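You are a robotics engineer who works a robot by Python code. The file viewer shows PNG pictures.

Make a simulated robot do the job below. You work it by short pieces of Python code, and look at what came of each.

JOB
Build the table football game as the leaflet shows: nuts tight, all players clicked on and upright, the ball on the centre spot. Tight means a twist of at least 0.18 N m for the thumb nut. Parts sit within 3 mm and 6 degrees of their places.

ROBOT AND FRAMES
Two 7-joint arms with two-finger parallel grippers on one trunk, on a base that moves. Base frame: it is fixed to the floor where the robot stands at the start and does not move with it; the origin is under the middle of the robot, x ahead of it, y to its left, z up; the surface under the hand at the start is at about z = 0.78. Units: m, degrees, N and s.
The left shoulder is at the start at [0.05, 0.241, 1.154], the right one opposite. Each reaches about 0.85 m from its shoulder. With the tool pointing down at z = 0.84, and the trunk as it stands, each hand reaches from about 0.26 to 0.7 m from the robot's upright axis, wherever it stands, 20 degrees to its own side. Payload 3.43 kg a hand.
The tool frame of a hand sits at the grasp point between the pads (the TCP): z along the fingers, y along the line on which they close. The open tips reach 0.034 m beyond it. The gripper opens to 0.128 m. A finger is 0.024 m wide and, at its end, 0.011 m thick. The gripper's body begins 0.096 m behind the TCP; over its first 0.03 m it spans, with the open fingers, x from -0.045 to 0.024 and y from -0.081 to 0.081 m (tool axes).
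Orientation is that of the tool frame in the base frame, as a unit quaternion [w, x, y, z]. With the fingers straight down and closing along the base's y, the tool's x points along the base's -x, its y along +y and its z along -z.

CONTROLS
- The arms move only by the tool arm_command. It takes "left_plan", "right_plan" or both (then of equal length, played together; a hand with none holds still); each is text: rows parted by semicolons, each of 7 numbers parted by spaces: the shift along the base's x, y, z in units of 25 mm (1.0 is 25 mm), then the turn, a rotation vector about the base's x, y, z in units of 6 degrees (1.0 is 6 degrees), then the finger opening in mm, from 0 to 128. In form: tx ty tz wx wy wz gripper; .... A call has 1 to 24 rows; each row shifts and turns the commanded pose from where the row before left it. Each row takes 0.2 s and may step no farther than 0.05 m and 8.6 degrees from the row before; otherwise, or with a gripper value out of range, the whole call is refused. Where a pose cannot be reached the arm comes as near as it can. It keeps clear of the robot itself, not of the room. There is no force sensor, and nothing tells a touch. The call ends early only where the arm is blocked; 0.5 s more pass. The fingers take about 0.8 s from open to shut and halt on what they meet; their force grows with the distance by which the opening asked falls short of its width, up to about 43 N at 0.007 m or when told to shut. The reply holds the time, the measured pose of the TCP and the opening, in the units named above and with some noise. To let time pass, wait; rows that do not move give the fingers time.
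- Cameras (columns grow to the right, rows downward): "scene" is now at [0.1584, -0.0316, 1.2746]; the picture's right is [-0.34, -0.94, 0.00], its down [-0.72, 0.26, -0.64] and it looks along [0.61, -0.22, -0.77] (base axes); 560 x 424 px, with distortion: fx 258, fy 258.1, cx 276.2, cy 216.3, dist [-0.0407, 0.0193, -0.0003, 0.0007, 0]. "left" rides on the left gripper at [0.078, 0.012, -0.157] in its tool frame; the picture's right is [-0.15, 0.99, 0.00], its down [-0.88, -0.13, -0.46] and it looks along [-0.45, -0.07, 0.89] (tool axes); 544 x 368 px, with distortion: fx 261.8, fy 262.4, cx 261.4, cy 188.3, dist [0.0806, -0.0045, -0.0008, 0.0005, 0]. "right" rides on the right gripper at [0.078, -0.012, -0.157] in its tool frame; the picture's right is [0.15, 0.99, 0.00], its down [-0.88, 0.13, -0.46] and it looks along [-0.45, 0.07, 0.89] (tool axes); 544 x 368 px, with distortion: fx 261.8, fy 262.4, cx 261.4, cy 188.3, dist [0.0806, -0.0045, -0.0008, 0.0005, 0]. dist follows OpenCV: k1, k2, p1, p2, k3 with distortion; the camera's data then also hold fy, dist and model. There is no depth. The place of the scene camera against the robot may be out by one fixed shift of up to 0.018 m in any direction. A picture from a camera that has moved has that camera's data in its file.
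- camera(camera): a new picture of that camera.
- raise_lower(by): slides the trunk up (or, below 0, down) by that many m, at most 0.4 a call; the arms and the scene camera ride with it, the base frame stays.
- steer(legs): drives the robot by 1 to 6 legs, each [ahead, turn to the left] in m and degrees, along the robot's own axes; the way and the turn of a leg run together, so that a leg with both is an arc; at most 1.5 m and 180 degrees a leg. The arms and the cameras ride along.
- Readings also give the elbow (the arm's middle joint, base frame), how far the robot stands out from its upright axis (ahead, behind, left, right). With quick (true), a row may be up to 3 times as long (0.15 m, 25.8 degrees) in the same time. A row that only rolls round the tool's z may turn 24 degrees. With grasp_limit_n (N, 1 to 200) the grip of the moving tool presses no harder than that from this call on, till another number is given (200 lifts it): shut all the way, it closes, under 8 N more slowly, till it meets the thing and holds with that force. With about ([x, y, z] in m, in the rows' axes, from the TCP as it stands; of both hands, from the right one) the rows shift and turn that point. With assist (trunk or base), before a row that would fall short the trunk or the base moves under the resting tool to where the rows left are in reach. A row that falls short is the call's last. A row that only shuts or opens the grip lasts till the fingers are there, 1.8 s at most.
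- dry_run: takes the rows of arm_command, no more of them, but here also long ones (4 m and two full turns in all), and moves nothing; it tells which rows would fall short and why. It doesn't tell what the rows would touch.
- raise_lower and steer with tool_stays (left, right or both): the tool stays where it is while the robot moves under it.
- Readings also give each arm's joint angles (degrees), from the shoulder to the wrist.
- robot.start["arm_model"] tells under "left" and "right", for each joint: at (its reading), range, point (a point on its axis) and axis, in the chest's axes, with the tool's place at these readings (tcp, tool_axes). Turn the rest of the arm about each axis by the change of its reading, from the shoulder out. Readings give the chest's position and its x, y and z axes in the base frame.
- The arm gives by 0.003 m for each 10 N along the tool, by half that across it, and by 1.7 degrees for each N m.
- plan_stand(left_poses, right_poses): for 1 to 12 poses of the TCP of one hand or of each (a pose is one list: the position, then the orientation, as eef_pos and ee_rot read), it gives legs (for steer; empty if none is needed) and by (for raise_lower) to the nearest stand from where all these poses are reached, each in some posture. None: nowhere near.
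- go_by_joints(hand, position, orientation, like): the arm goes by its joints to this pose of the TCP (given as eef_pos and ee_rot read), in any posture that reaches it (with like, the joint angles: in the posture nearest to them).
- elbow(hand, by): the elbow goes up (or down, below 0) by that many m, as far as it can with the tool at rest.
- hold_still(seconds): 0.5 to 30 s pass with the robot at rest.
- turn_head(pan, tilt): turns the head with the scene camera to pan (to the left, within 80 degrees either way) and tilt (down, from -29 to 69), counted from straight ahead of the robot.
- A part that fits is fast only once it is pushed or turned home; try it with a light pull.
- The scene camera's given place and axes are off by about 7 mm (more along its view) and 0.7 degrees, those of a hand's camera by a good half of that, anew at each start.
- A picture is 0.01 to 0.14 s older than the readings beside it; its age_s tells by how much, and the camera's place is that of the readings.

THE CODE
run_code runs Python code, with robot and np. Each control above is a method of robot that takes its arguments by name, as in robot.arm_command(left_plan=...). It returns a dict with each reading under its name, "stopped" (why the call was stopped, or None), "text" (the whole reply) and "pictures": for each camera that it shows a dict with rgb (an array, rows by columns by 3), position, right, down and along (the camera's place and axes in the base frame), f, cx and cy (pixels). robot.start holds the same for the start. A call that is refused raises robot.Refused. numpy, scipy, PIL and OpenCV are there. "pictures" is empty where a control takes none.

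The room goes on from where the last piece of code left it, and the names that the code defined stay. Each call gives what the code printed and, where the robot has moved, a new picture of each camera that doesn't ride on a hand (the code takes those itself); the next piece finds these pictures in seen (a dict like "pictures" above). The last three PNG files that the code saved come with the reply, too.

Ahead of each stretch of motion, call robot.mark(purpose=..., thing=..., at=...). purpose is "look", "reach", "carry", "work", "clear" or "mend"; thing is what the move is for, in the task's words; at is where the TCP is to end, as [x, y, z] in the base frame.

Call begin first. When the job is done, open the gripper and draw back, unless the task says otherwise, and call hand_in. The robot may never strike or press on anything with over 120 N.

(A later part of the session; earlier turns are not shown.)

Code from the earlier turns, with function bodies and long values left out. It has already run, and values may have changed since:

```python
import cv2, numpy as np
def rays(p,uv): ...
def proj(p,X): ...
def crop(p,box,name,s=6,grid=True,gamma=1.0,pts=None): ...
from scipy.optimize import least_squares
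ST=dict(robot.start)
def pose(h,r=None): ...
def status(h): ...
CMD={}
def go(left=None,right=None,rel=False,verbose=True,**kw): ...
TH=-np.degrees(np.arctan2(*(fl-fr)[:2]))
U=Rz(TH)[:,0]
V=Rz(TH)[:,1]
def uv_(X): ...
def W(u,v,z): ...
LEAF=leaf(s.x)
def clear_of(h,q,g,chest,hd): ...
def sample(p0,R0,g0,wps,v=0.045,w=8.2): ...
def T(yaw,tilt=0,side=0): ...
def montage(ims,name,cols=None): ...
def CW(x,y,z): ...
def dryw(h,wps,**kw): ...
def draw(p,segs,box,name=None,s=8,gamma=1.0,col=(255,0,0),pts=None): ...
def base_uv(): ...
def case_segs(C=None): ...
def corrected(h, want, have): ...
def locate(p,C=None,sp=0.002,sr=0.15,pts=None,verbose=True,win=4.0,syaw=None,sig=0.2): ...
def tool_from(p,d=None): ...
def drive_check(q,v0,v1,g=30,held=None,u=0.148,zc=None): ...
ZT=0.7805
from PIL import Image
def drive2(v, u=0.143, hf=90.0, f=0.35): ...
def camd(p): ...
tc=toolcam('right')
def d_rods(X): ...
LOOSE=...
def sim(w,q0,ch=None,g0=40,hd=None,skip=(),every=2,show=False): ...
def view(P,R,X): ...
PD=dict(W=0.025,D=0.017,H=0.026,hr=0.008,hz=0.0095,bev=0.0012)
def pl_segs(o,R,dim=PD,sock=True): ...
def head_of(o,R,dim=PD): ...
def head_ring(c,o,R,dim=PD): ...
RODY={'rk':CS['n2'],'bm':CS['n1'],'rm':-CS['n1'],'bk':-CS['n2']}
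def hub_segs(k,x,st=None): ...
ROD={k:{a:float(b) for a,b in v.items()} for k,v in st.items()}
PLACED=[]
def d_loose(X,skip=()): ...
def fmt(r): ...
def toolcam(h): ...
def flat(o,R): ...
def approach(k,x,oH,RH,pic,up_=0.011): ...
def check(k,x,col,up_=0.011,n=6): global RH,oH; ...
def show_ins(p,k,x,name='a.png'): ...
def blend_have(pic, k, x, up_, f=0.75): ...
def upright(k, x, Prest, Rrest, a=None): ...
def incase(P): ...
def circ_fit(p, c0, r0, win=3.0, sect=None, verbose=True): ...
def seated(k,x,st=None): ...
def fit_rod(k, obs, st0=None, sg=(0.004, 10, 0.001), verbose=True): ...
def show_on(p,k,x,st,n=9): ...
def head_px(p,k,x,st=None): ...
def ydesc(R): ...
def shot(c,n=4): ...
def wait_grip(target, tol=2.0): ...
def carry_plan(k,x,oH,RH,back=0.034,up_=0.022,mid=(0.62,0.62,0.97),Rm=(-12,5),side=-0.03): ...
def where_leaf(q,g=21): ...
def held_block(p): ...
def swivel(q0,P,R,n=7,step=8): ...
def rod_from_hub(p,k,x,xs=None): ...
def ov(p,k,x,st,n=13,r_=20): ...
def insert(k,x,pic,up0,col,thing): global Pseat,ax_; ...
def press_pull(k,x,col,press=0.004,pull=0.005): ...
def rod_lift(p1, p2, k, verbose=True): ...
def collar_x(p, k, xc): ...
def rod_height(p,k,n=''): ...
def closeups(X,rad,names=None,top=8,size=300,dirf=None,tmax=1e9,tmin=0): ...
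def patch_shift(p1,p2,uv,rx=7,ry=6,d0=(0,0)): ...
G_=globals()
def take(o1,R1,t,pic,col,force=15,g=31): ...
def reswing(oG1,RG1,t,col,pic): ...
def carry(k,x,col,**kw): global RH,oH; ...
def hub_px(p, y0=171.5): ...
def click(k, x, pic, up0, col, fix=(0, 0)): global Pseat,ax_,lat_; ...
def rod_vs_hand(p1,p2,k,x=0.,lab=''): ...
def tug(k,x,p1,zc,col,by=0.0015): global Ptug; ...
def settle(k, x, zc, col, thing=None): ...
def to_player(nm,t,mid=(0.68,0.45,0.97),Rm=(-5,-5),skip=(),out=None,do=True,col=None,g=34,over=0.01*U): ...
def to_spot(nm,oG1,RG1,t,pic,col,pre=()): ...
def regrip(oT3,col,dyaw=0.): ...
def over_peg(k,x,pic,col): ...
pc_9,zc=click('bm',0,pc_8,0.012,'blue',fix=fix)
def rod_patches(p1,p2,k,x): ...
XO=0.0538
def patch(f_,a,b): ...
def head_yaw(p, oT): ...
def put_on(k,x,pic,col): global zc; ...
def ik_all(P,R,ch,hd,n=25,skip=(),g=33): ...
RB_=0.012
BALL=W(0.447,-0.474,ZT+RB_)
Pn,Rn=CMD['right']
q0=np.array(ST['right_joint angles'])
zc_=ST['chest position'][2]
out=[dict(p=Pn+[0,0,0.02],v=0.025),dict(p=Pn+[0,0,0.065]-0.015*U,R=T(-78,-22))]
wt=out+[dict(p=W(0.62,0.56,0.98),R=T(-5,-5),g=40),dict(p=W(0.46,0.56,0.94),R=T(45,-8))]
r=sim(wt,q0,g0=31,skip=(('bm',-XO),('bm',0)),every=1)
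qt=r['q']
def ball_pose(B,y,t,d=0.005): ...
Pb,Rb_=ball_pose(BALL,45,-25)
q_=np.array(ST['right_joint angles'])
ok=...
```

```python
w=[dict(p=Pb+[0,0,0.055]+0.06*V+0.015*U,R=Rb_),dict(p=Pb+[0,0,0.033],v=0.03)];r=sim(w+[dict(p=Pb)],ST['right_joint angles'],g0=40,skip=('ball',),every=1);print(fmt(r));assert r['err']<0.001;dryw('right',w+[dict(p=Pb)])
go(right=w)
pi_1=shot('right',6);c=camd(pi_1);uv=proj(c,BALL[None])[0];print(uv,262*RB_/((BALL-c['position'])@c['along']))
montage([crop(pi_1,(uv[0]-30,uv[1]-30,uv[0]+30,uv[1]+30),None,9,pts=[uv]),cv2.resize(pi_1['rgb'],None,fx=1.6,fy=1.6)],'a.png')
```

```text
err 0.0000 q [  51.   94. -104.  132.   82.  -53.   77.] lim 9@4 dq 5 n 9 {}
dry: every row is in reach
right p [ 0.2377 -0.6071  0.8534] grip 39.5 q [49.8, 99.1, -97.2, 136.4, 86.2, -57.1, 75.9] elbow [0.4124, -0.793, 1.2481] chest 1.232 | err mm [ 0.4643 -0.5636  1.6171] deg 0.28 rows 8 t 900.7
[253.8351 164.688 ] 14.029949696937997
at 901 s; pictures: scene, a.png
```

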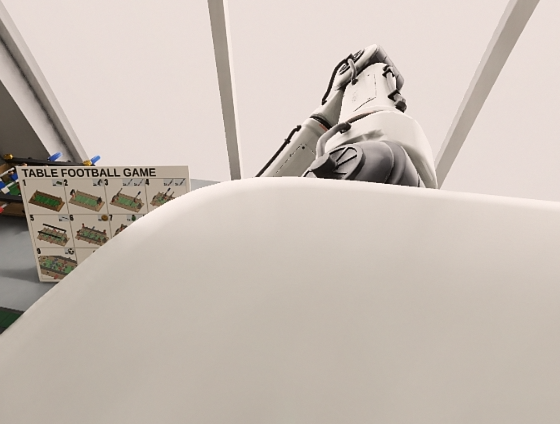

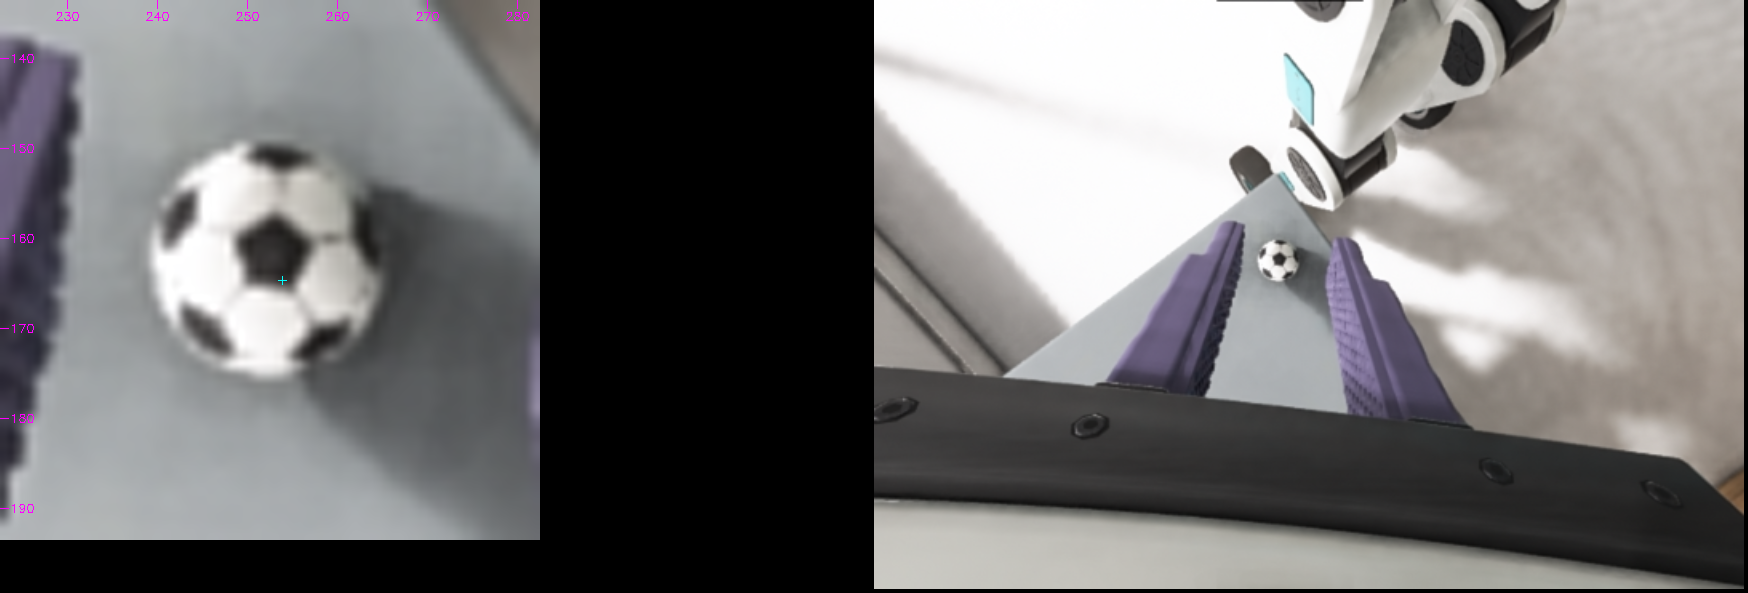

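```python
c0,r0,pts=circ_fit(pi_1,(252.4,162.5),13.1,1.5);RB_=0.011
def ball_at(c,uv,z):
    s=least_squares(lambda x:proj(c,np.r_[x,z][None])[0]-uv,c['position'][:2]+c['along'][:2]*0.2,x_scale=1e-3);return np.r_[s.x,z]
B1=ball_at(c,c0,ZT+RB_-0.0005);print(uv_(B1),'radius',r0*((B1-c['position'])@c['along'])/262)
Pb,Rb_=ball_pose(B1,45,-25,0.0045);pe,Re=corrected('right',(Pb,Rb_),tool_from(pi_1))
go(right=[dict(p=pe+[0,0,0.02],R=Re,n=1.5,blend=0),dict(p=pe,g=33,n=2.5)],rel=True)
pi_2=shot('right',6);oB=np.array([0,0,0.034-0.0045]);uv=proj(tc,oB[None])[0];c0,r0,pts=circ_fit(pi_2,uv,262*RB_/((oB-tc['position'])@tc['along']),2.5);print('wanted',uv)
crop(pi_2,(uv[0]-35,uv[1]-30,uv[0]+35,uv[1]+30),'a.png',10,pts=list(pts)+[uv])
```

```text
circle [252.18 162.4 ] 12.61 n 36 med 0.48
[ 0.4468 -0.4764  0.791 ] radius 0.010846567789994061
right p [ 0.2378 -0.61    0.8175] grip 33.7 q [46.6, 93.9, -100.0, 131.7, 81.9, -52.6, 77.1] elbow [0.4228, -0.7726, 1.2278] chest 1.232 | err mm [ 0.575  -0.6962  1.0547] deg 0.22 rows 4 t 902.6
circle [257.68 161.54] 15.13 n 36 med 0.33
wanted [257.1693 161.5742]
at 903 s; pictures: scene, a.png
```

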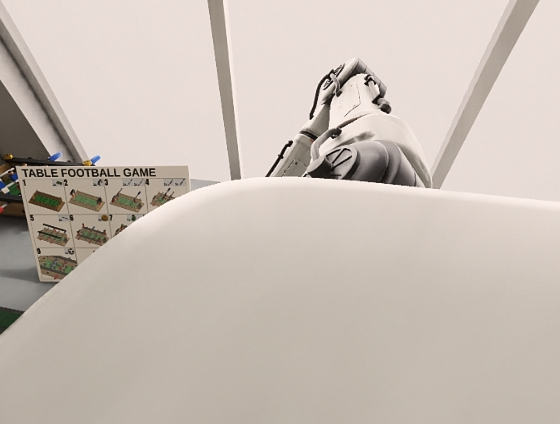

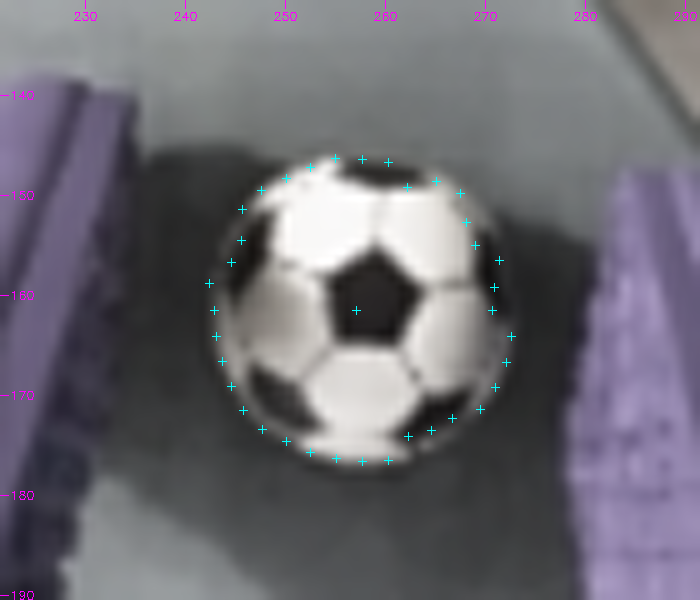

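```python
go(right=[dict(g=0,n=1,gnow=True)],rel=True,grasp_limit_n=7);wait_grip(22.3,1.6)
pi_3=shot('right',6);c1,r1,pts=circ_fit(pi_3,c0,15.3,1.5);print(ST['right_grip_width'])
crop(pi_3,(uv[0]-35,uv[1]-30,uv[0]+35,uv[1]+30),'a.png',10,pts=list(pts)+[uv])
vr=base_uv()[1];Pn=CMD['right'][0]
wt=[dict(p=Pn+[0,0,0.035]+0.005*V),dict(p=W(0.455,vr+0.37,0.945),R=T(55,-8))];r=sim(wt,ST['right_joint angles'],g0=22,skip=('ball',),every=1);print(fmt(r));qt=r['q'];drive_check(qt,vr,0.19,22,u=0.143)
CB=CW(0,0,0.0125+RB_)
for v_ in(0.08,0.12,0.19):
  for y_,mid in((92,(0.62,0.53,0.98)),(-88,(0.62,0.53,0.98))):
    Pq,Rq=ball_pose(CB,y_,0,0.0045);w=[dict(p=W(*mid),R=T((55+y_)/2,-3)),dict(p=Pq+[0,0,0.125],R=Rq),dict(p=Pq)];r=sim(w,qt,ch=W(0.143,v_,zc_),g0=22,skip=('ball',),every=2);print(v_,y_,fmt(r),'leaf %.3f'%r['c']['leaf'])
```

```text
right p [ 0.2379 -0.61    0.8174] grip 20.8 q [46.6, 93.9, -99.9, 131.6, 81.9, -52.6, 77.1] elbow [0.4224, -0.7723, 1.2316] chest 1.232 | err mm [ 0.675  -0.6962  0.9547] deg 0.22 rows 1 t 903.7
circle [257.1 161.4] 15.19 n 36 med 0.33
0.0208
err 0.0000 q [ 70.  70. -77. 115.  89. -89.  79.] lim 8@4 dq 5 n 8 {}
   drive {'leaf': 0.077, 'table': 0.253, 'case': 0.22, 'wall': 0.307, 'fleaf': 0.077, 'ftable': 0.129}
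0.08 92 err 0.0000 q [ 63.  59. -75.  27.  92. -74. -36.] lim 21@6 dq 12 n 13 {'fcase': 0.006, 'frods': 0.027, 'loose': 0.046, 'floose': 0.026} leaf 0.072
0.08 -88 err 0.0000 q [ 63.  59. -75.  27.  91. -74. 144.] lim 21@7 dq 6 n 22 {'fcase': 0.006, 'frods': 0.027, 'loose': 0.046, 'floose': 0.026} leaf 0.071
0.12 92 err 0.0000 q [ 59.  71. -80.  46.  96. -70. -29.] lim 22@6 dq 11 n 13 {'fcase': 0.006, 'frods': 0.027, 'loose': 0.046, 'floose': 0.026} leaf 0.081
0.12 -88 err 0.0000 q [ 59.  71. -79.  46.  96. -70. 151.] lim 17@7 dq 5 n 22 {'fcase': 0.006, 'frods': 0.027, 'loose': 0.046, 'floose': 0.026} leaf 0.080
0.19 92 err 0.0000 q [ 60.  85. -89.  64. 102. -63. -26.] lim 25@6 dq 11 n 13 {'fcase': 0.006, 'frods': 0.027, 'loose': 0.046, 'floose': 0.026} leaf 0.114
0.19 -88 err 0.0000 q [ 59.  85. -88.  64. 102. -63. 154.] lim 15@7 dq 6 n 22 {'fcase': 0.006, 'frods': 0.027, 'loose': 0.046, 'floose': 0.026} leaf 0.114
at 904 s; pictures: scene, a.png
```

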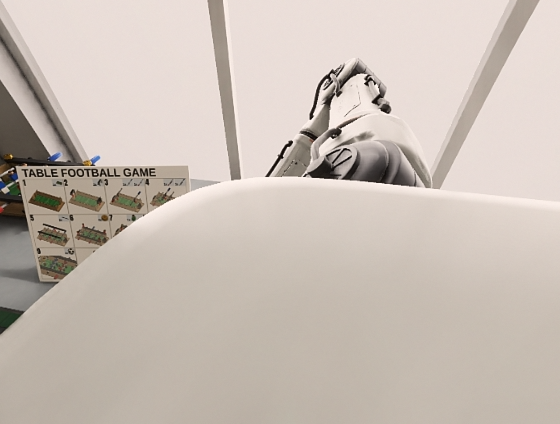

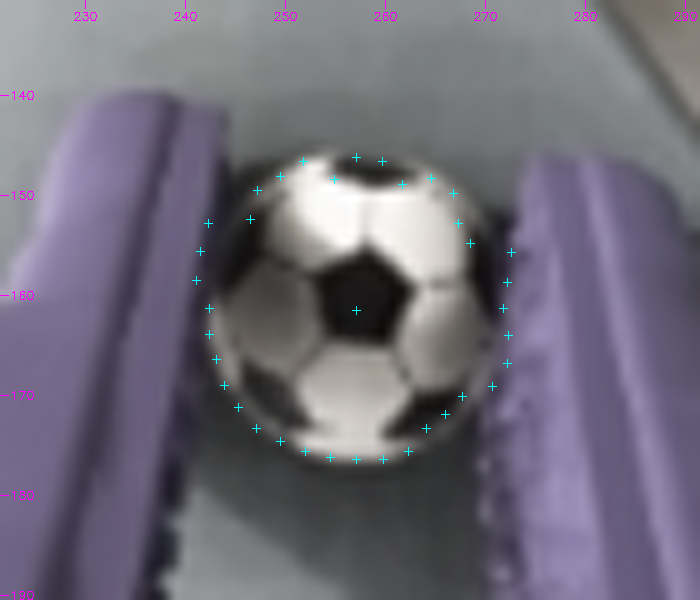

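```python
Pq,Rq=ball_pose(CB,92,0,0.0045)
robot.mark(purpose='carry',thing='ball',at=[float(v) for v in Pq]);go(right=wt,rel=True);LOOSE.pop('ball')
pi_4=shot('right',5);sh=patch_shift(pi_3,pi_4,(257,161),8,8);print('ball in hand moved',sh,ST['right_grip_width'])
q_=np.array(ST['right_joint angles']);ok=min(min(clear_of('right',q_,22,W(0.143,vv,zc_),TH+90)[0][k] for k in('leaf','fleaf')) for vv in np.linspace(0.19,-0.6,20))>0.05 and np.abs(sh[0]).max()<1 and ST['right_grip_width']>0.019;print(ok)
if ok: r_=drive2(0.15,0.143,90.1)
pi_5=shot('right',5);print(patch_shift(pi_4,pi_5,(257,161),8,8))
montage([crop(P_,(222,130,292,192),None,7) for P_ in(pi_4,pi_5)]+[cv2.resize(pi_5['rgb'],None,fx=1.2,fy=1.2)],'a.png')
```

```text
right p [ 0.332  -0.3848  0.9474] grip 20.8 q [73.6, 70.2, -80.6, 114.5, 90.5, -88.5, 78.8] elbow [0.4493, -0.6522, 1.1983] chest 1.232 | err mm [ 0.9148 -0.6701  2.4   ] deg 0.24 rows 8 t 905.8
ball in hand moved (array([ 0.0773, -0.377 ]), np.float64(0.2997751391007613)) 0.0208
True
drive [[0.744, 0.075]] None [ 0.141   0.1593 90.1201] t 909.7
(array([-0.1068,  0.7288]), np.float64(0.619388610135288))
at 910 s; pictures: scene, a.png
```

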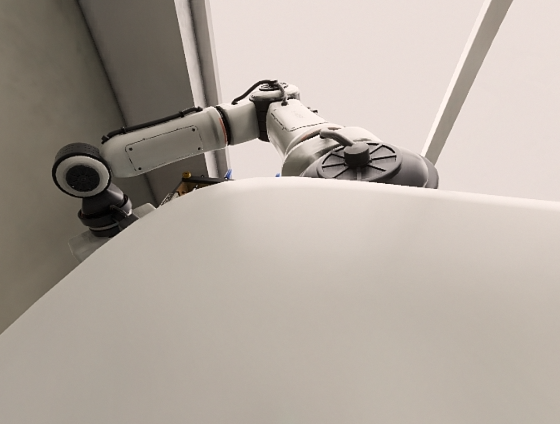

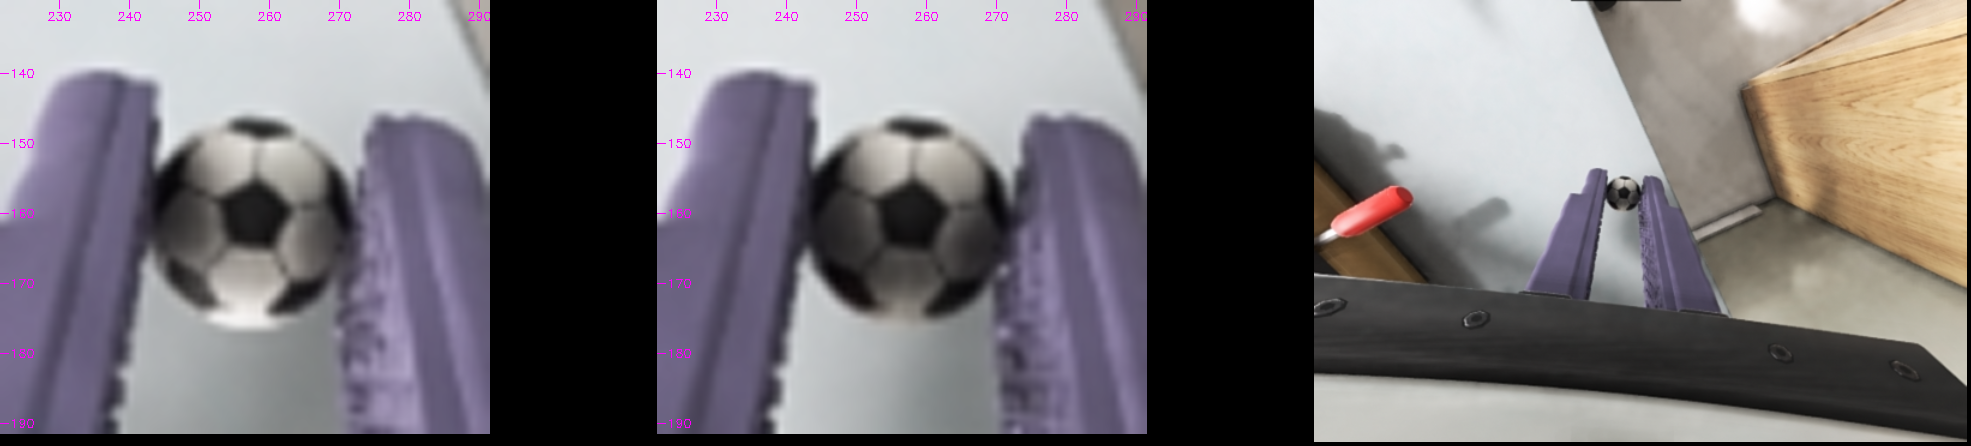

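```python
CMD['right']=pose('right')
w=[dict(p=W(0.64,0.52,0.975),R=T(75,-3)),dict(p=Pq+[0,0,0.135],R=Rq,blend=0.4),dict(p=Pq+[0,0,0.09],v=0.03),dict(p=Pq+[0,0,0.025],v=0.025)];w[0]['blend']=0.45
r=sim(w+[dict(p=Pq)],ST['right_joint angles'],g0=22,every=1);print(fmt(r),'leaf %.3f'%r['c']['leaf']);ps=sample(*CMD['right'],22,w)
bl=np.array([p_+R_@oB for p_,R_,g_ in ps]);print('ball clears players by %.3f, rods by %.3f'%(d_loose(bl).min()-RB_,d_rods(bl).min()-RB_),'lowest over the rail',min(incase(b)[2] for b in bl if -125<incase(b)[0]<-70));assert r['err']<0.001 and d_loose(bl).min()-RB_>0.018
go(right=w,rel=True)
pi_6=shot('right',6);locate(pi_6,win=6);c=camd(pi_6);c6,r6,pts=circ_fit(pi_6,(257,161.2),14.8,1.5)
draw(c,case_segs()+sum([hub_segs(k,x) for k,x in PLACED],[]),(0,0,544,368),'r.png',2.4,pts=[CW(0,0,0.0125)])
crop(pi_6,(222,130,292,200),'a.png',9,pts=list(pts)+[proj(c,CW(0,0,0.0125)[None])[0]])
```

```text
err 0.0000 q [ 61.  79. -88.  56. 101. -65. -28.] lim 25@6 dq 12 n 14 {'fcase': 0.006, 'frods': 0.027, 'loose': 0.046, 'floose': 0.026} leaf 0.104
ball clears players by 0.027, rods by 0.028 lowest over the rail 160.62
right p [0.9563 0.1536 0.8642] grip 20.8 q [65.9, 81.7, -88.8, 59.1, 99.1, -69.1, -26.5] elbow [0.739, -0.021, 1.206] chest 1.231 | err mm [ 0.7579 -0.7427  3.3735] deg 0.35 rows 14 t 912.9
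locate: n 105 rms 0.07 d mm [ 0.39  0.69 -0.56] deg [-0.11 -0.09  0.15] sd [0.35 0.22 0.07]
circle [257.18 160.58] 14.79 n 35 med 0.49
at 913 s; pictures: scene, r.png, a.png
```

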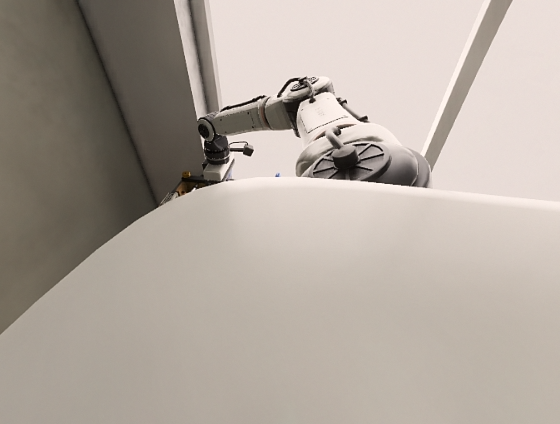

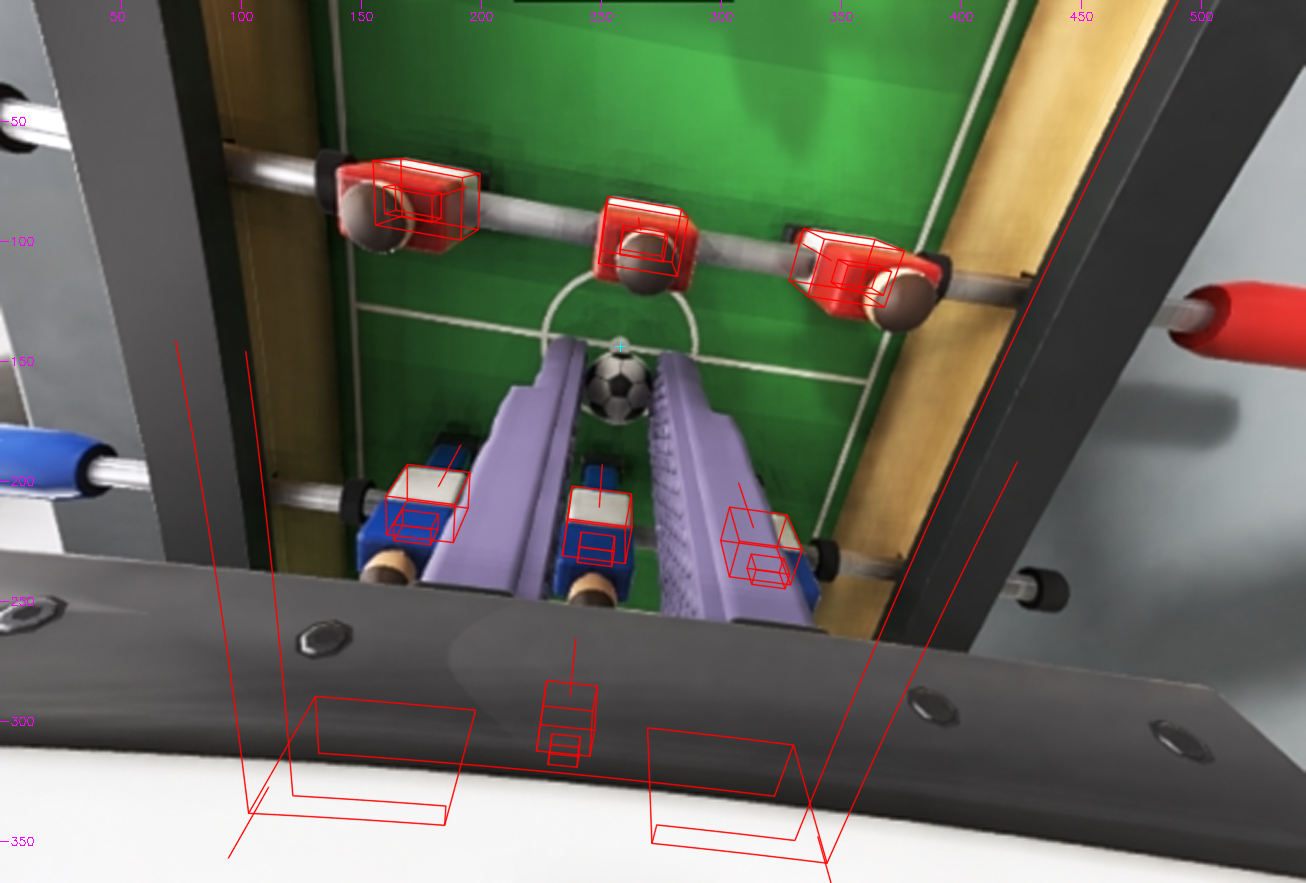

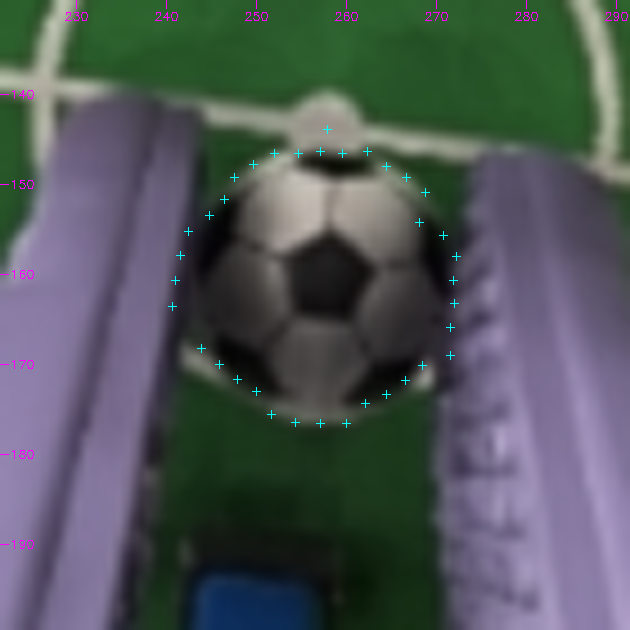

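```python
est=[]
for p_,uv_b in((pi_2,(257.68,161.54)),(pi_3,(257.1,161.4))):
    t_,R_=tool_from(p_);est.append(R_.T@(ball_at(camd(p_),np.array(uv_b),ZT+RB_-0.0007)-t_))
print(np.round(est,4));d_=rays(tc,np.array([257.1,161.3]))[0];zB=np.mean(est,0)[2];oB=tc['position']+d_*(zB-tc['position'][2])/d_[2];print('ball in tool',oB)
have=tool_from(pi_6);print('ball now',incase(have[0]+have[1]@oB));want=(CB-Rq@oB,Rq);pe,Re=corrected('right',want,have)
go(right=[dict(p=pe+[0,0,0.012],R=Re,n=1.5,blend=0),dict(p=pe+[0,0,0.003],n=1.5),dict(p=pe-[0,0,0.0005],n=2)],rel=True)
def ball_report(p,g=(257.1,161.3)):
    locate(p,win=6);c=camd(p);c1,r1,pts=circ_fit(p,g,262*RB_/((CB-c['position'])@c['along']),1.5);t_,R_=tool_from(p)
    print('held model',incase(t_+R_@oB),'| if resting on the pitch',incase(ball_at(c,c1,CB[2])),'wanted',incase(CB),proj(c,CB[None])[0].round(2));return c1,pts
pi_7=shot('right',6);c7,pts=ball_report(pi_7);print('ball in hand moved',patch_shift(pi_6,pi_7,(257,161),8,8))
crop(pi_7,(222,130,292,200),'a.png',9,pts=list(pts)+[proj(camd(pi_7),CB[None])[0]])
```

```text
[[-0.0001  0.0004  0.0299]
 [-0.     -0.0001  0.0298]]
ball in tool [ 0.0001 -0.0001  0.0299]
ball now [ 0.17  1.01 51.04]
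right p [0.9552 0.1518 0.8354] grip 20.8 q [62.0, 79.8, -89.5, 56.6, 101.9, -64.6, -27.7] elbow [0.7388, -0.015, 1.1938] chest 1.231 | err mm [ 0.2565 -1.5603  2.6134] deg 0.37 rows 5 t 914.2
locate: n 105 rms 0.12 d mm [1.35 1.65 0.52] deg [-0.09 -0.06  0.05] sd [0.27 0.15 0.06]
circle [257.04 161.11] 15.46 n 32 med 0.22
held model [ 0.44 -0.52 23.51] | if resting on the pitch [ 0.5  -0.66 23.5 ] wanted [ 0.   0.  23.5] [257.6  162.04]
ball in hand moved (array([-0.0689, -0.0458]), np.float64(0.11865234733035633))
at 914 s; pictures: scene, a.png
```

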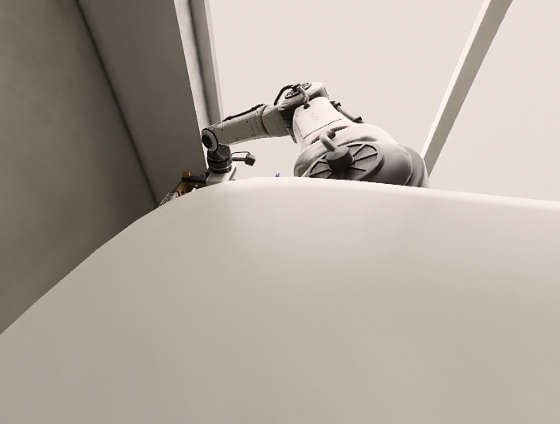

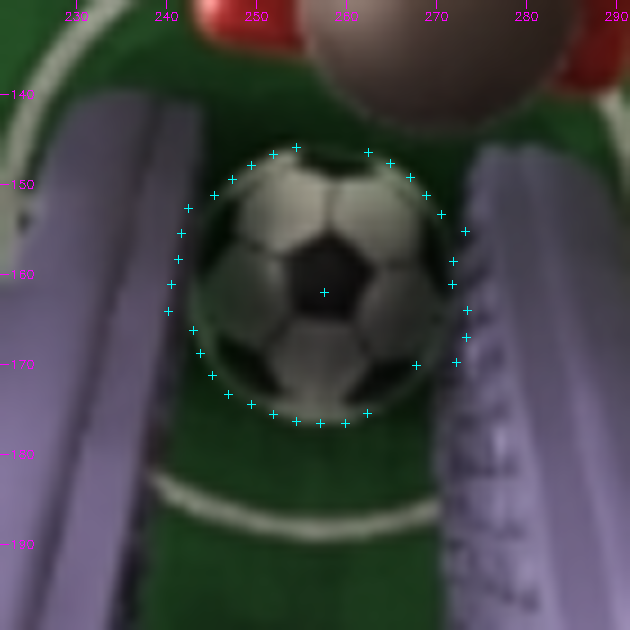

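```python
robot.mark(purpose='clear',thing='ball',at=[float(v) for v in pe+[0,0,0.16]])
go(right=[dict(n=2,blend=0)],rel=True,grasp_limit_n=1)
go(right=[dict(g=33,n=1,gnow=True)],rel=True);wait_grip(33)
pi_8=shot('right',4);c8,pts=ball_report(pi_8,c7);pi_9=shot('right',4);print('between two looks',patch_shift(pi_8,pi_9,c8,8,8),'since release',patch_shift(pi_7,pi_9,c7,8,8))
crop(pi_9,(222,130,292,200),'a.png',9,pts=list(pts)+[proj(camd(pi_8),CB[None])[0]],gamma=0.7)
```

```text
right p [0.9551 0.1519 0.8354] grip 21.2 q [61.9, 79.9, -89.5, 56.7, 101.8, -64.5, -27.5] elbow [0.7388, -0.015, 1.1938] chest 1.231 | err mm [ 0.1565 -1.4603  2.6134] deg 0.28 rows 2 t 915.3
right p [0.9549 0.1517 0.8342] grip 35.3 q [61.9, 79.9, -89.6, 56.9, 101.7, -64.3, -27.4] elbow [0.7385, -0.0145, 1.1957] chest 1.231 | err mm [-0.0435 -1.6603  1.4134] deg 0.30 rows 1 t 916.7
right p [0.9549 0.1518 0.8342] grip 34.1 q [61.9, 79.9, -89.6, 56.9, 101.7, -64.3, -27.4] elbow [0.7385, -0.0145, 1.1957] chest 1.231 | err mm [-0.0435 -1.5603  1.4134] deg 0.30 rows 1 t 917.4
locate: n 104 rms 0.12 d mm [2.51 1.12 0.55] deg [-0.06 -0.06  0.1 ] sd [0.28 0.16 0.06]
circle [256.61 162.07] 15.39 n 34 med 0.19
held model [ 0.05 -0.45 22.44] | if resting on the pitch [ 0.36 -0.23 23.5 ] wanted [ 0.   0.  23.5] [257.06 162.43]
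between two looks (array([0.0005, 0.0009]), np.float64(0.005969617563510384)) since release (array([-1.0155,  1.5428]), np.float64(0.32013787558275775))
at 917 s; pictures: scene, a.png
```

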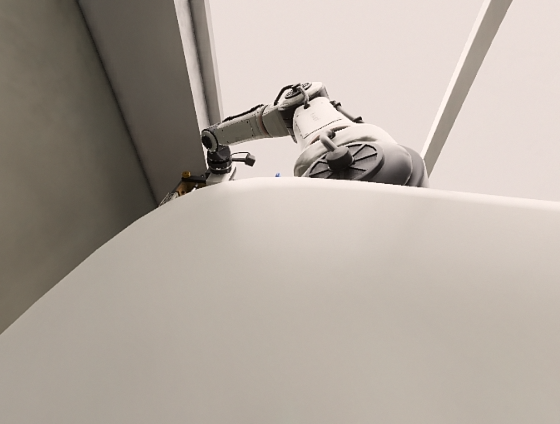

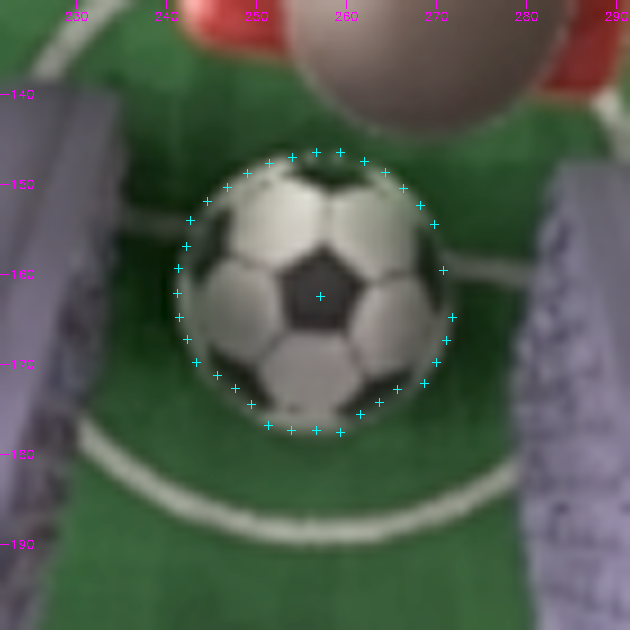

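```python
Pn,Rn=CMD['right'];Pe=W(0.565,0.52,0.985)
w=[dict(p=Pn+[0,0,0.03],v=0.02,blend=0.45),dict(p=Pn+[0,0,0.145],v=0.035),dict(p=W(0.72,0.52,1.0),R=T(125,0),g=50),dict(p=Pe,R=T(181,0),g=70)]
r=sim(w,ST['right_joint angles'],g0=34,every=1);print(fmt(r),'leaf %.3f'%r['c']['leaf']);assert r['err']<0.001 and r['c']['floose']>0.018
robot.mark(purpose='clear',thing='table football game',at=[float(v) for v in Pe]);go(right=w,rel=True,grasp_limit_n=200)
pz=shot('right',8);locate(pz,win=6);c=camd(pz)
Image.fromarray(cv2.resize(pz['rgb'][0:270],None,fx=3,fy=3,interpolation=cv2.INTER_CUBIC)).save('a.png')
draw(c,case_segs()+sum([pl_segs(*seated(k,x),PD)+hub_segs(k,x) for k,x in PLACED],[]),(0,0,544,270),'r.png',3,pts=[CB])
```

```text
err 0.0000 q [ 78.  87. -79. 115.  89. -89. -62.] lim 24@6 dq 6 n 17 {'fcase': 0.016, 'frods': 0.026, 'loose': 0.057, 'floose': 0.025} leaf 0.106
right p [0.7233 0.257  0.9885] grip 73.2 q [71.6, 86.8, -72.2, 115.4, 88.7, -89.9, -62.7] elbow [0.7319, -0.0446, 1.2245] chest 1.231 | err mm [-0.1298 -0.438   3.5   ] deg 0.30 rows 17 t 921.8
locate: n 0 rms -1.00 d mm [0. 0. 0.] deg [0. 0. 0.] sd [2. 2. 2.]
at 922 s; pictures: scene, a.png, r.png
```

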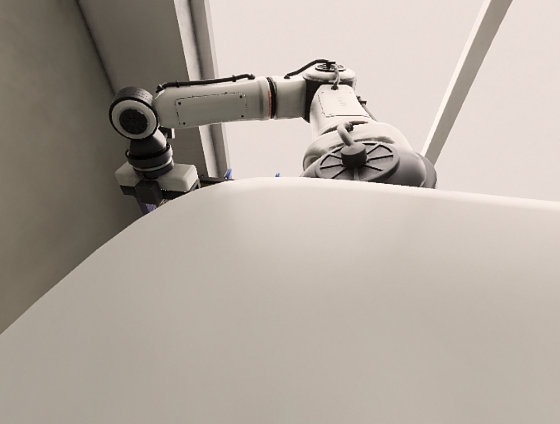

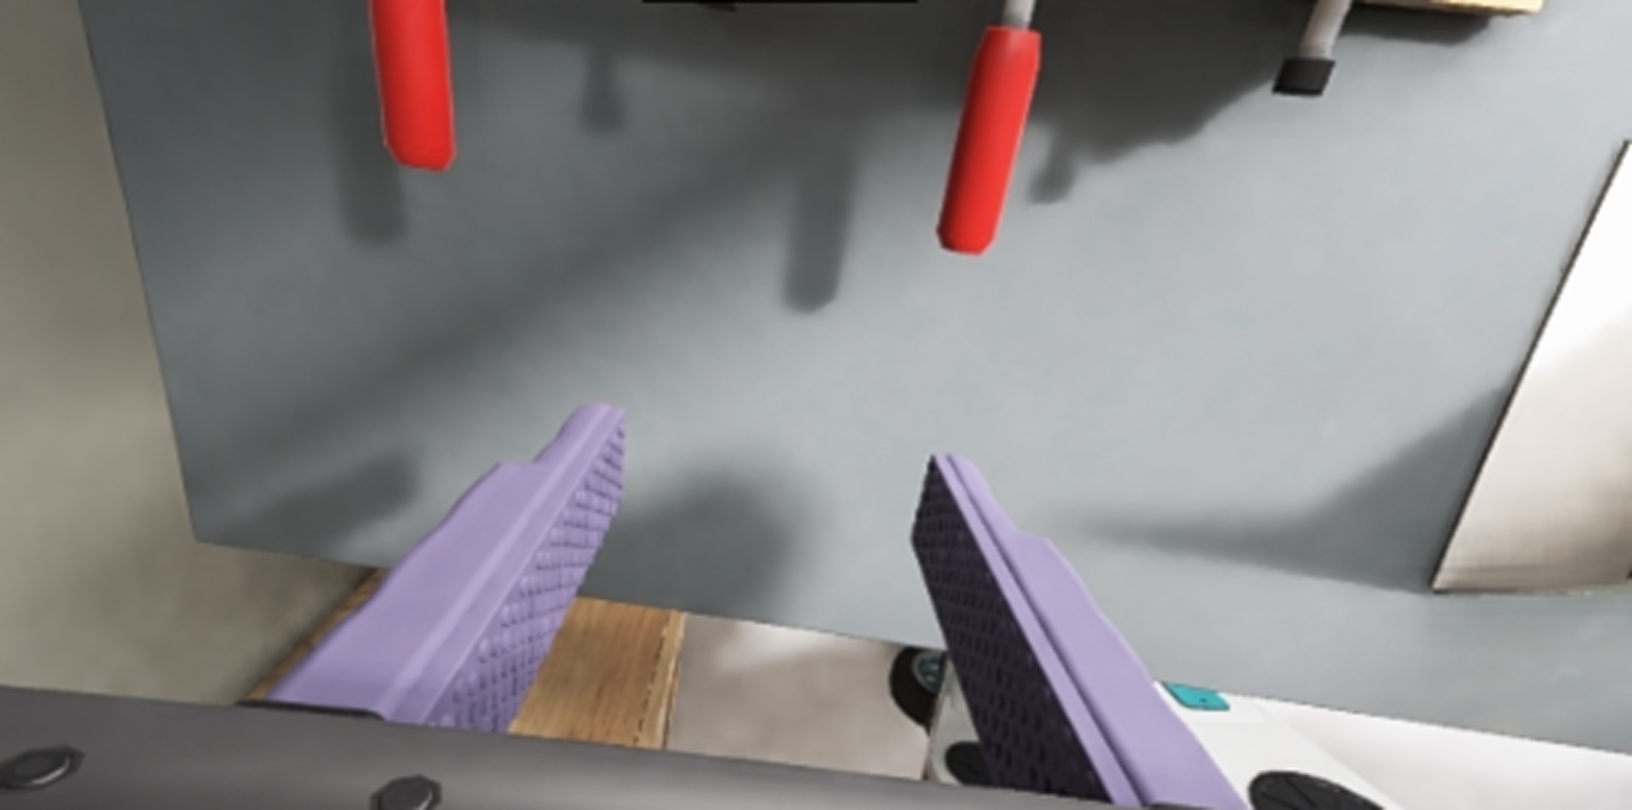

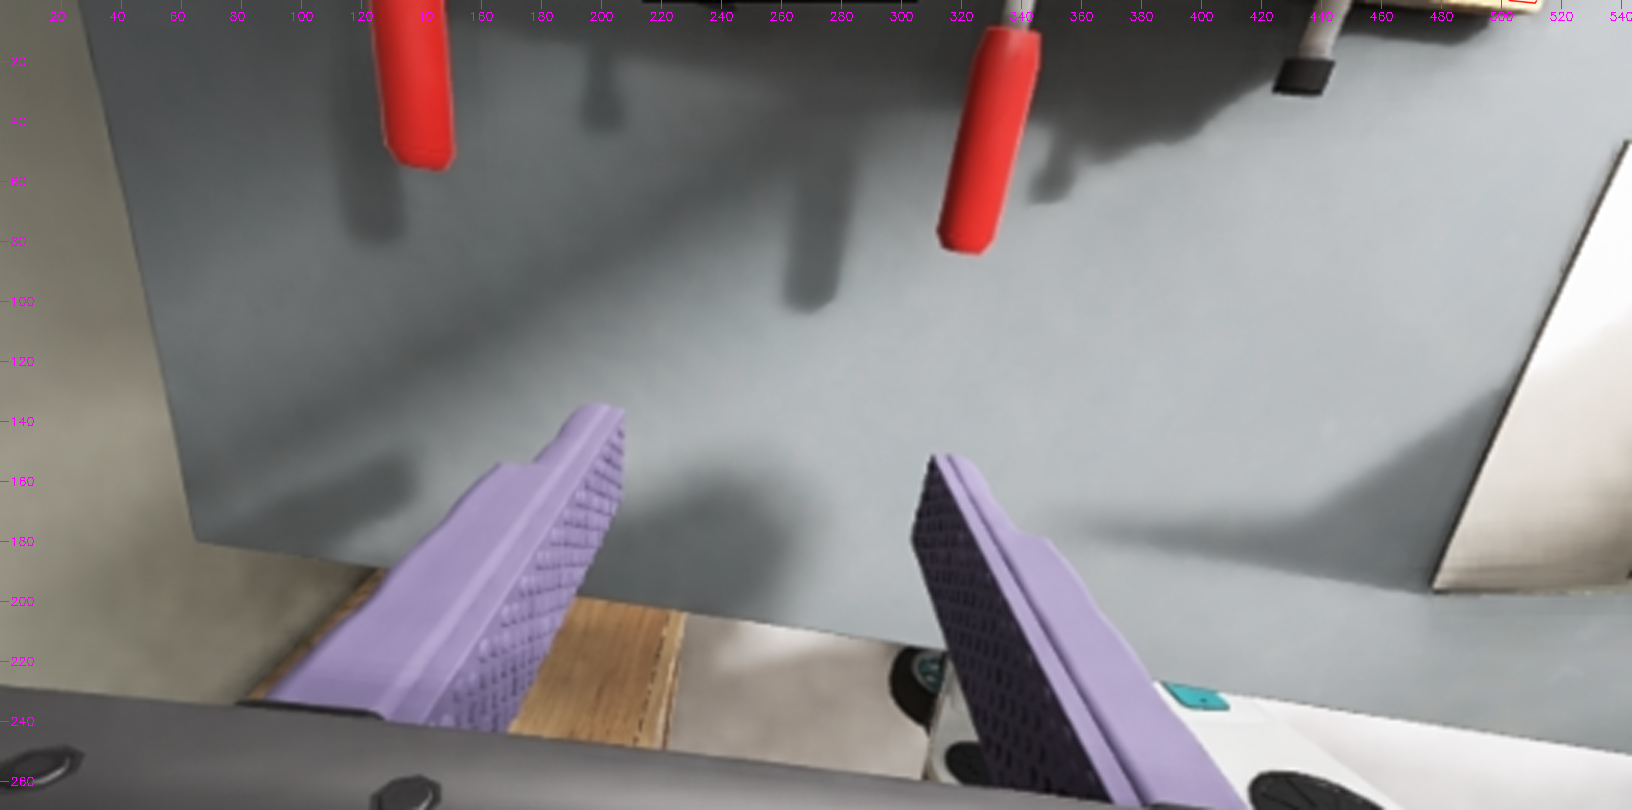

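```python
pts_=[CW(x,y,0.1) for x in(-0.1,0.1) for y in(-0.17,0.17)]+[CB]
for tp,t in(((0.66,0.515,1.01),-25),((0.64,0.515,1.0),-30),((0.66,0.515,1.02),-30)):
    w=[dict(p=W(*tp),R=T(190,t))];r=sim(w,ST['right_joint angles'],g0=70,every=1);print(fmt(r),np.array(view(W(*tp),T(190,t),pts_)[0]).tolist())
```

```text
err 0.0000 q [ 71.  91. -73. 120.  66. -97. -71.] lim 18@6 dq 6 n 5 {} [[414.0, 169.0], [110.0, 78.0], [477.0, -16.0], [155.0, -135.0], [284.0, 66.0]]
err 0.0000 q [  70.   87.  -75.  125.   60. -100.  -64.] lim 14@6 dq 7 n 5 {} [[422.0, 161.0], [114.0, 69.0], [472.0, -16.0], [165.0, -125.0], [286.0, 67.0]]
err 0.0000 q [  72.   89.  -73.  123.   61. -101.  -69.] lim 14@6 dq 6 n 5 {} [[406.0, 180.0], [117.0, 96.0], [451.0, 16.0], [165.0, -82.0], [280.0, 87.0]]
at 922 s; pictures: none, as the robot has not moved
```

```python
for tp,y_,t in(((0.70,0.515,1.02),172,-30),((0.72,0.52,1.04),172,-27),((0.70,0.52,1.05),173,-32),((0.74,0.52,1.05),173,-20)):
    w=[dict(p=W(*tp),R=T(y_,t))];r=sim(w,ST['right_joint angles'],g0=70,every=1);print(fmt(r),'leaf %.3f'%r['c']['leaf'],np.array(view(W(*tp),T(y_,t),pts_)[0]).tolist())
```

```text
err 0.0000 q [  73.   86.  -73.  111.   63. -106.  -61.] lim 9@6 dq 6 n 5 {} leaf 0.121 [[396.0, 166.0], [93.0, 178.0], [389.0, -5.0], [82.0, -11.0], [246.0, 109.0]]
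err 0.0000 q [  75.   87.  -71.  106.   66. -106.  -68.] lim 9@6 dq 6 n 5 {} leaf 0.122 [[392.0, 177.0], [109.0, 189.0], [390.0, 11.0], [95.0, 9.0], [251.0, 117.0]]
err 0.0000 q [  76.   85.  -71.  111.   62. -111.  -63.] lim 4@6 dq 5 n 6 {} leaf 0.121 [[385.0, 176.0], [111.0, 182.0], [378.0, 25.0], [109.0, 17.0], [250.0, 122.0]]
err 0.0000 q [  76.   89.  -69.   99.   71. -103.  -76.] lim 12@6 dq 3 n 6 {} leaf 0.122 [[390.0, 180.0], [117.0, 186.0], [403.0, 5.0], [96.0, 1.0], [254.0, 111.0]]
at 922 s; pictures: none, as the robot has not moved
```

```python
Pe=W(0.72,0.52,1.04);robot.mark(purpose='look',thing='table football game (last check)',at=[float(v) for v in Pe])
go(right=[dict(p=Pe,R=T(172,-27),g=100)],rel=True)
pz=shot('right',8);locate(pz,win=6);c=camd(pz)
Image.fromarray(cv2.resize(pz['rgb'][0:270,30:480],None,fx=3.6,fy=3.6,interpolation=cv2.INTER_CUBIC)).save('a.png')
draw(c,sum([pl_segs(*seated(k,x),PD)+head_ring(c,*seated(k,x),PD) for k,x in PLACED],[]),(100,30,410,200),'r.png',5,pts=[CB])
cb,rb,pts=circ_fit(pz,proj(c,CB[None])[0],262*RB_/((CB-c['position'])@c['along']),1.5);print('ball',incase(ball_at(c,cb,CB[2])))
COL={'rk':'yellow','bk':'green','bm':'blue','rm':'red'}
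for k in COL:
    fit_rod(k,[(pz,x,COL[k],head_px(pz,k,x)) for k2,x in PLACED if k2==k])
for k,x in PLACED:
    o,R=seated(k,x);h=head_of(o,R,PD);e=incase(ball_at(c,head_px(pz,k,x),h[2]));print(k,round(float(x),3),'head at x %.1f, %.1f mm off the rod in y -> %.1f deg'%(e[0],e[1]-RODY[k]*1e3,np.degrees(np.arcsin((e[1]-RODY[k]*1e3)/35.1))))
```

```text
right p [0.8654 0.1957 1.0414] grip 100.3 q [72.7, 87.1, -68.0, 105.8, 65.5, -106.2, -68.0] elbow [0.7319, -0.0442, 1.2246] chest 1.231 | err mm [-0.6694 -1.0837  1.4   ] deg 0.22 rows 5 t 923.3
locate: n 221 rms 0.09 d mm [-0.9  -0.56 -0.09] deg [-0.08 -0.01  0.02] sd [0.57 0.44 0.19]
circle [249.61 117.62] 7.37 n 36 med 0.24
ball [ 0.14  0.16 23.5 ]
rk s 0.97 mm  a -1.17 deg  dy 0.30 mm sd [0.16 0.49 0.26] n [(10, 21)] rms 0.44
bk s 1.30 mm  a 0.80 deg  dy -0.75 mm sd [0.18 0.91 0.52] n [(3, 11)] rms 0.44
bm s 1.14 mm  a -0.15 deg  dy 0.16 mm sd [0.1  0.26 0.14] n [(12, 18), (8, 12), (3, 11)] rms 1.77
rm s 1.57 mm  a 0.47 deg  dy 0.17 mm sd [0.1  0.3  0.16] n [(15, 19), (6, 13), (0, 15)] rms 0.75
rk 0.0 head at x 1.1, 1.0 mm off the rod in y -> 1.6 deg
bk 0.0 head at x 1.4, -1.2 mm off the rod in y -> -2.0 deg
bm 0.054 head at x 55.0, 1.7 mm off the rod in y -> 2.7 deg
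bm 0.0 head at x 1.8, 0.7 mm off the rod in y -> 1.1 deg
rm 0.054 head at x 55.8, -0.3 mm off the rod in y -> -0.5 deg
rm 0.0 head at x 2.0, 0.2 mm off the rod in y -> 0.3 deg
rm -0.054 head at x -53.0, -0.2 mm off the rod in y -> -0.4 deg
bm -0.054 head at x -53.5, -1.7 mm off the rod in y -> -2.8 deg
at 923 s; pictures: scene, a.png, r.png
```

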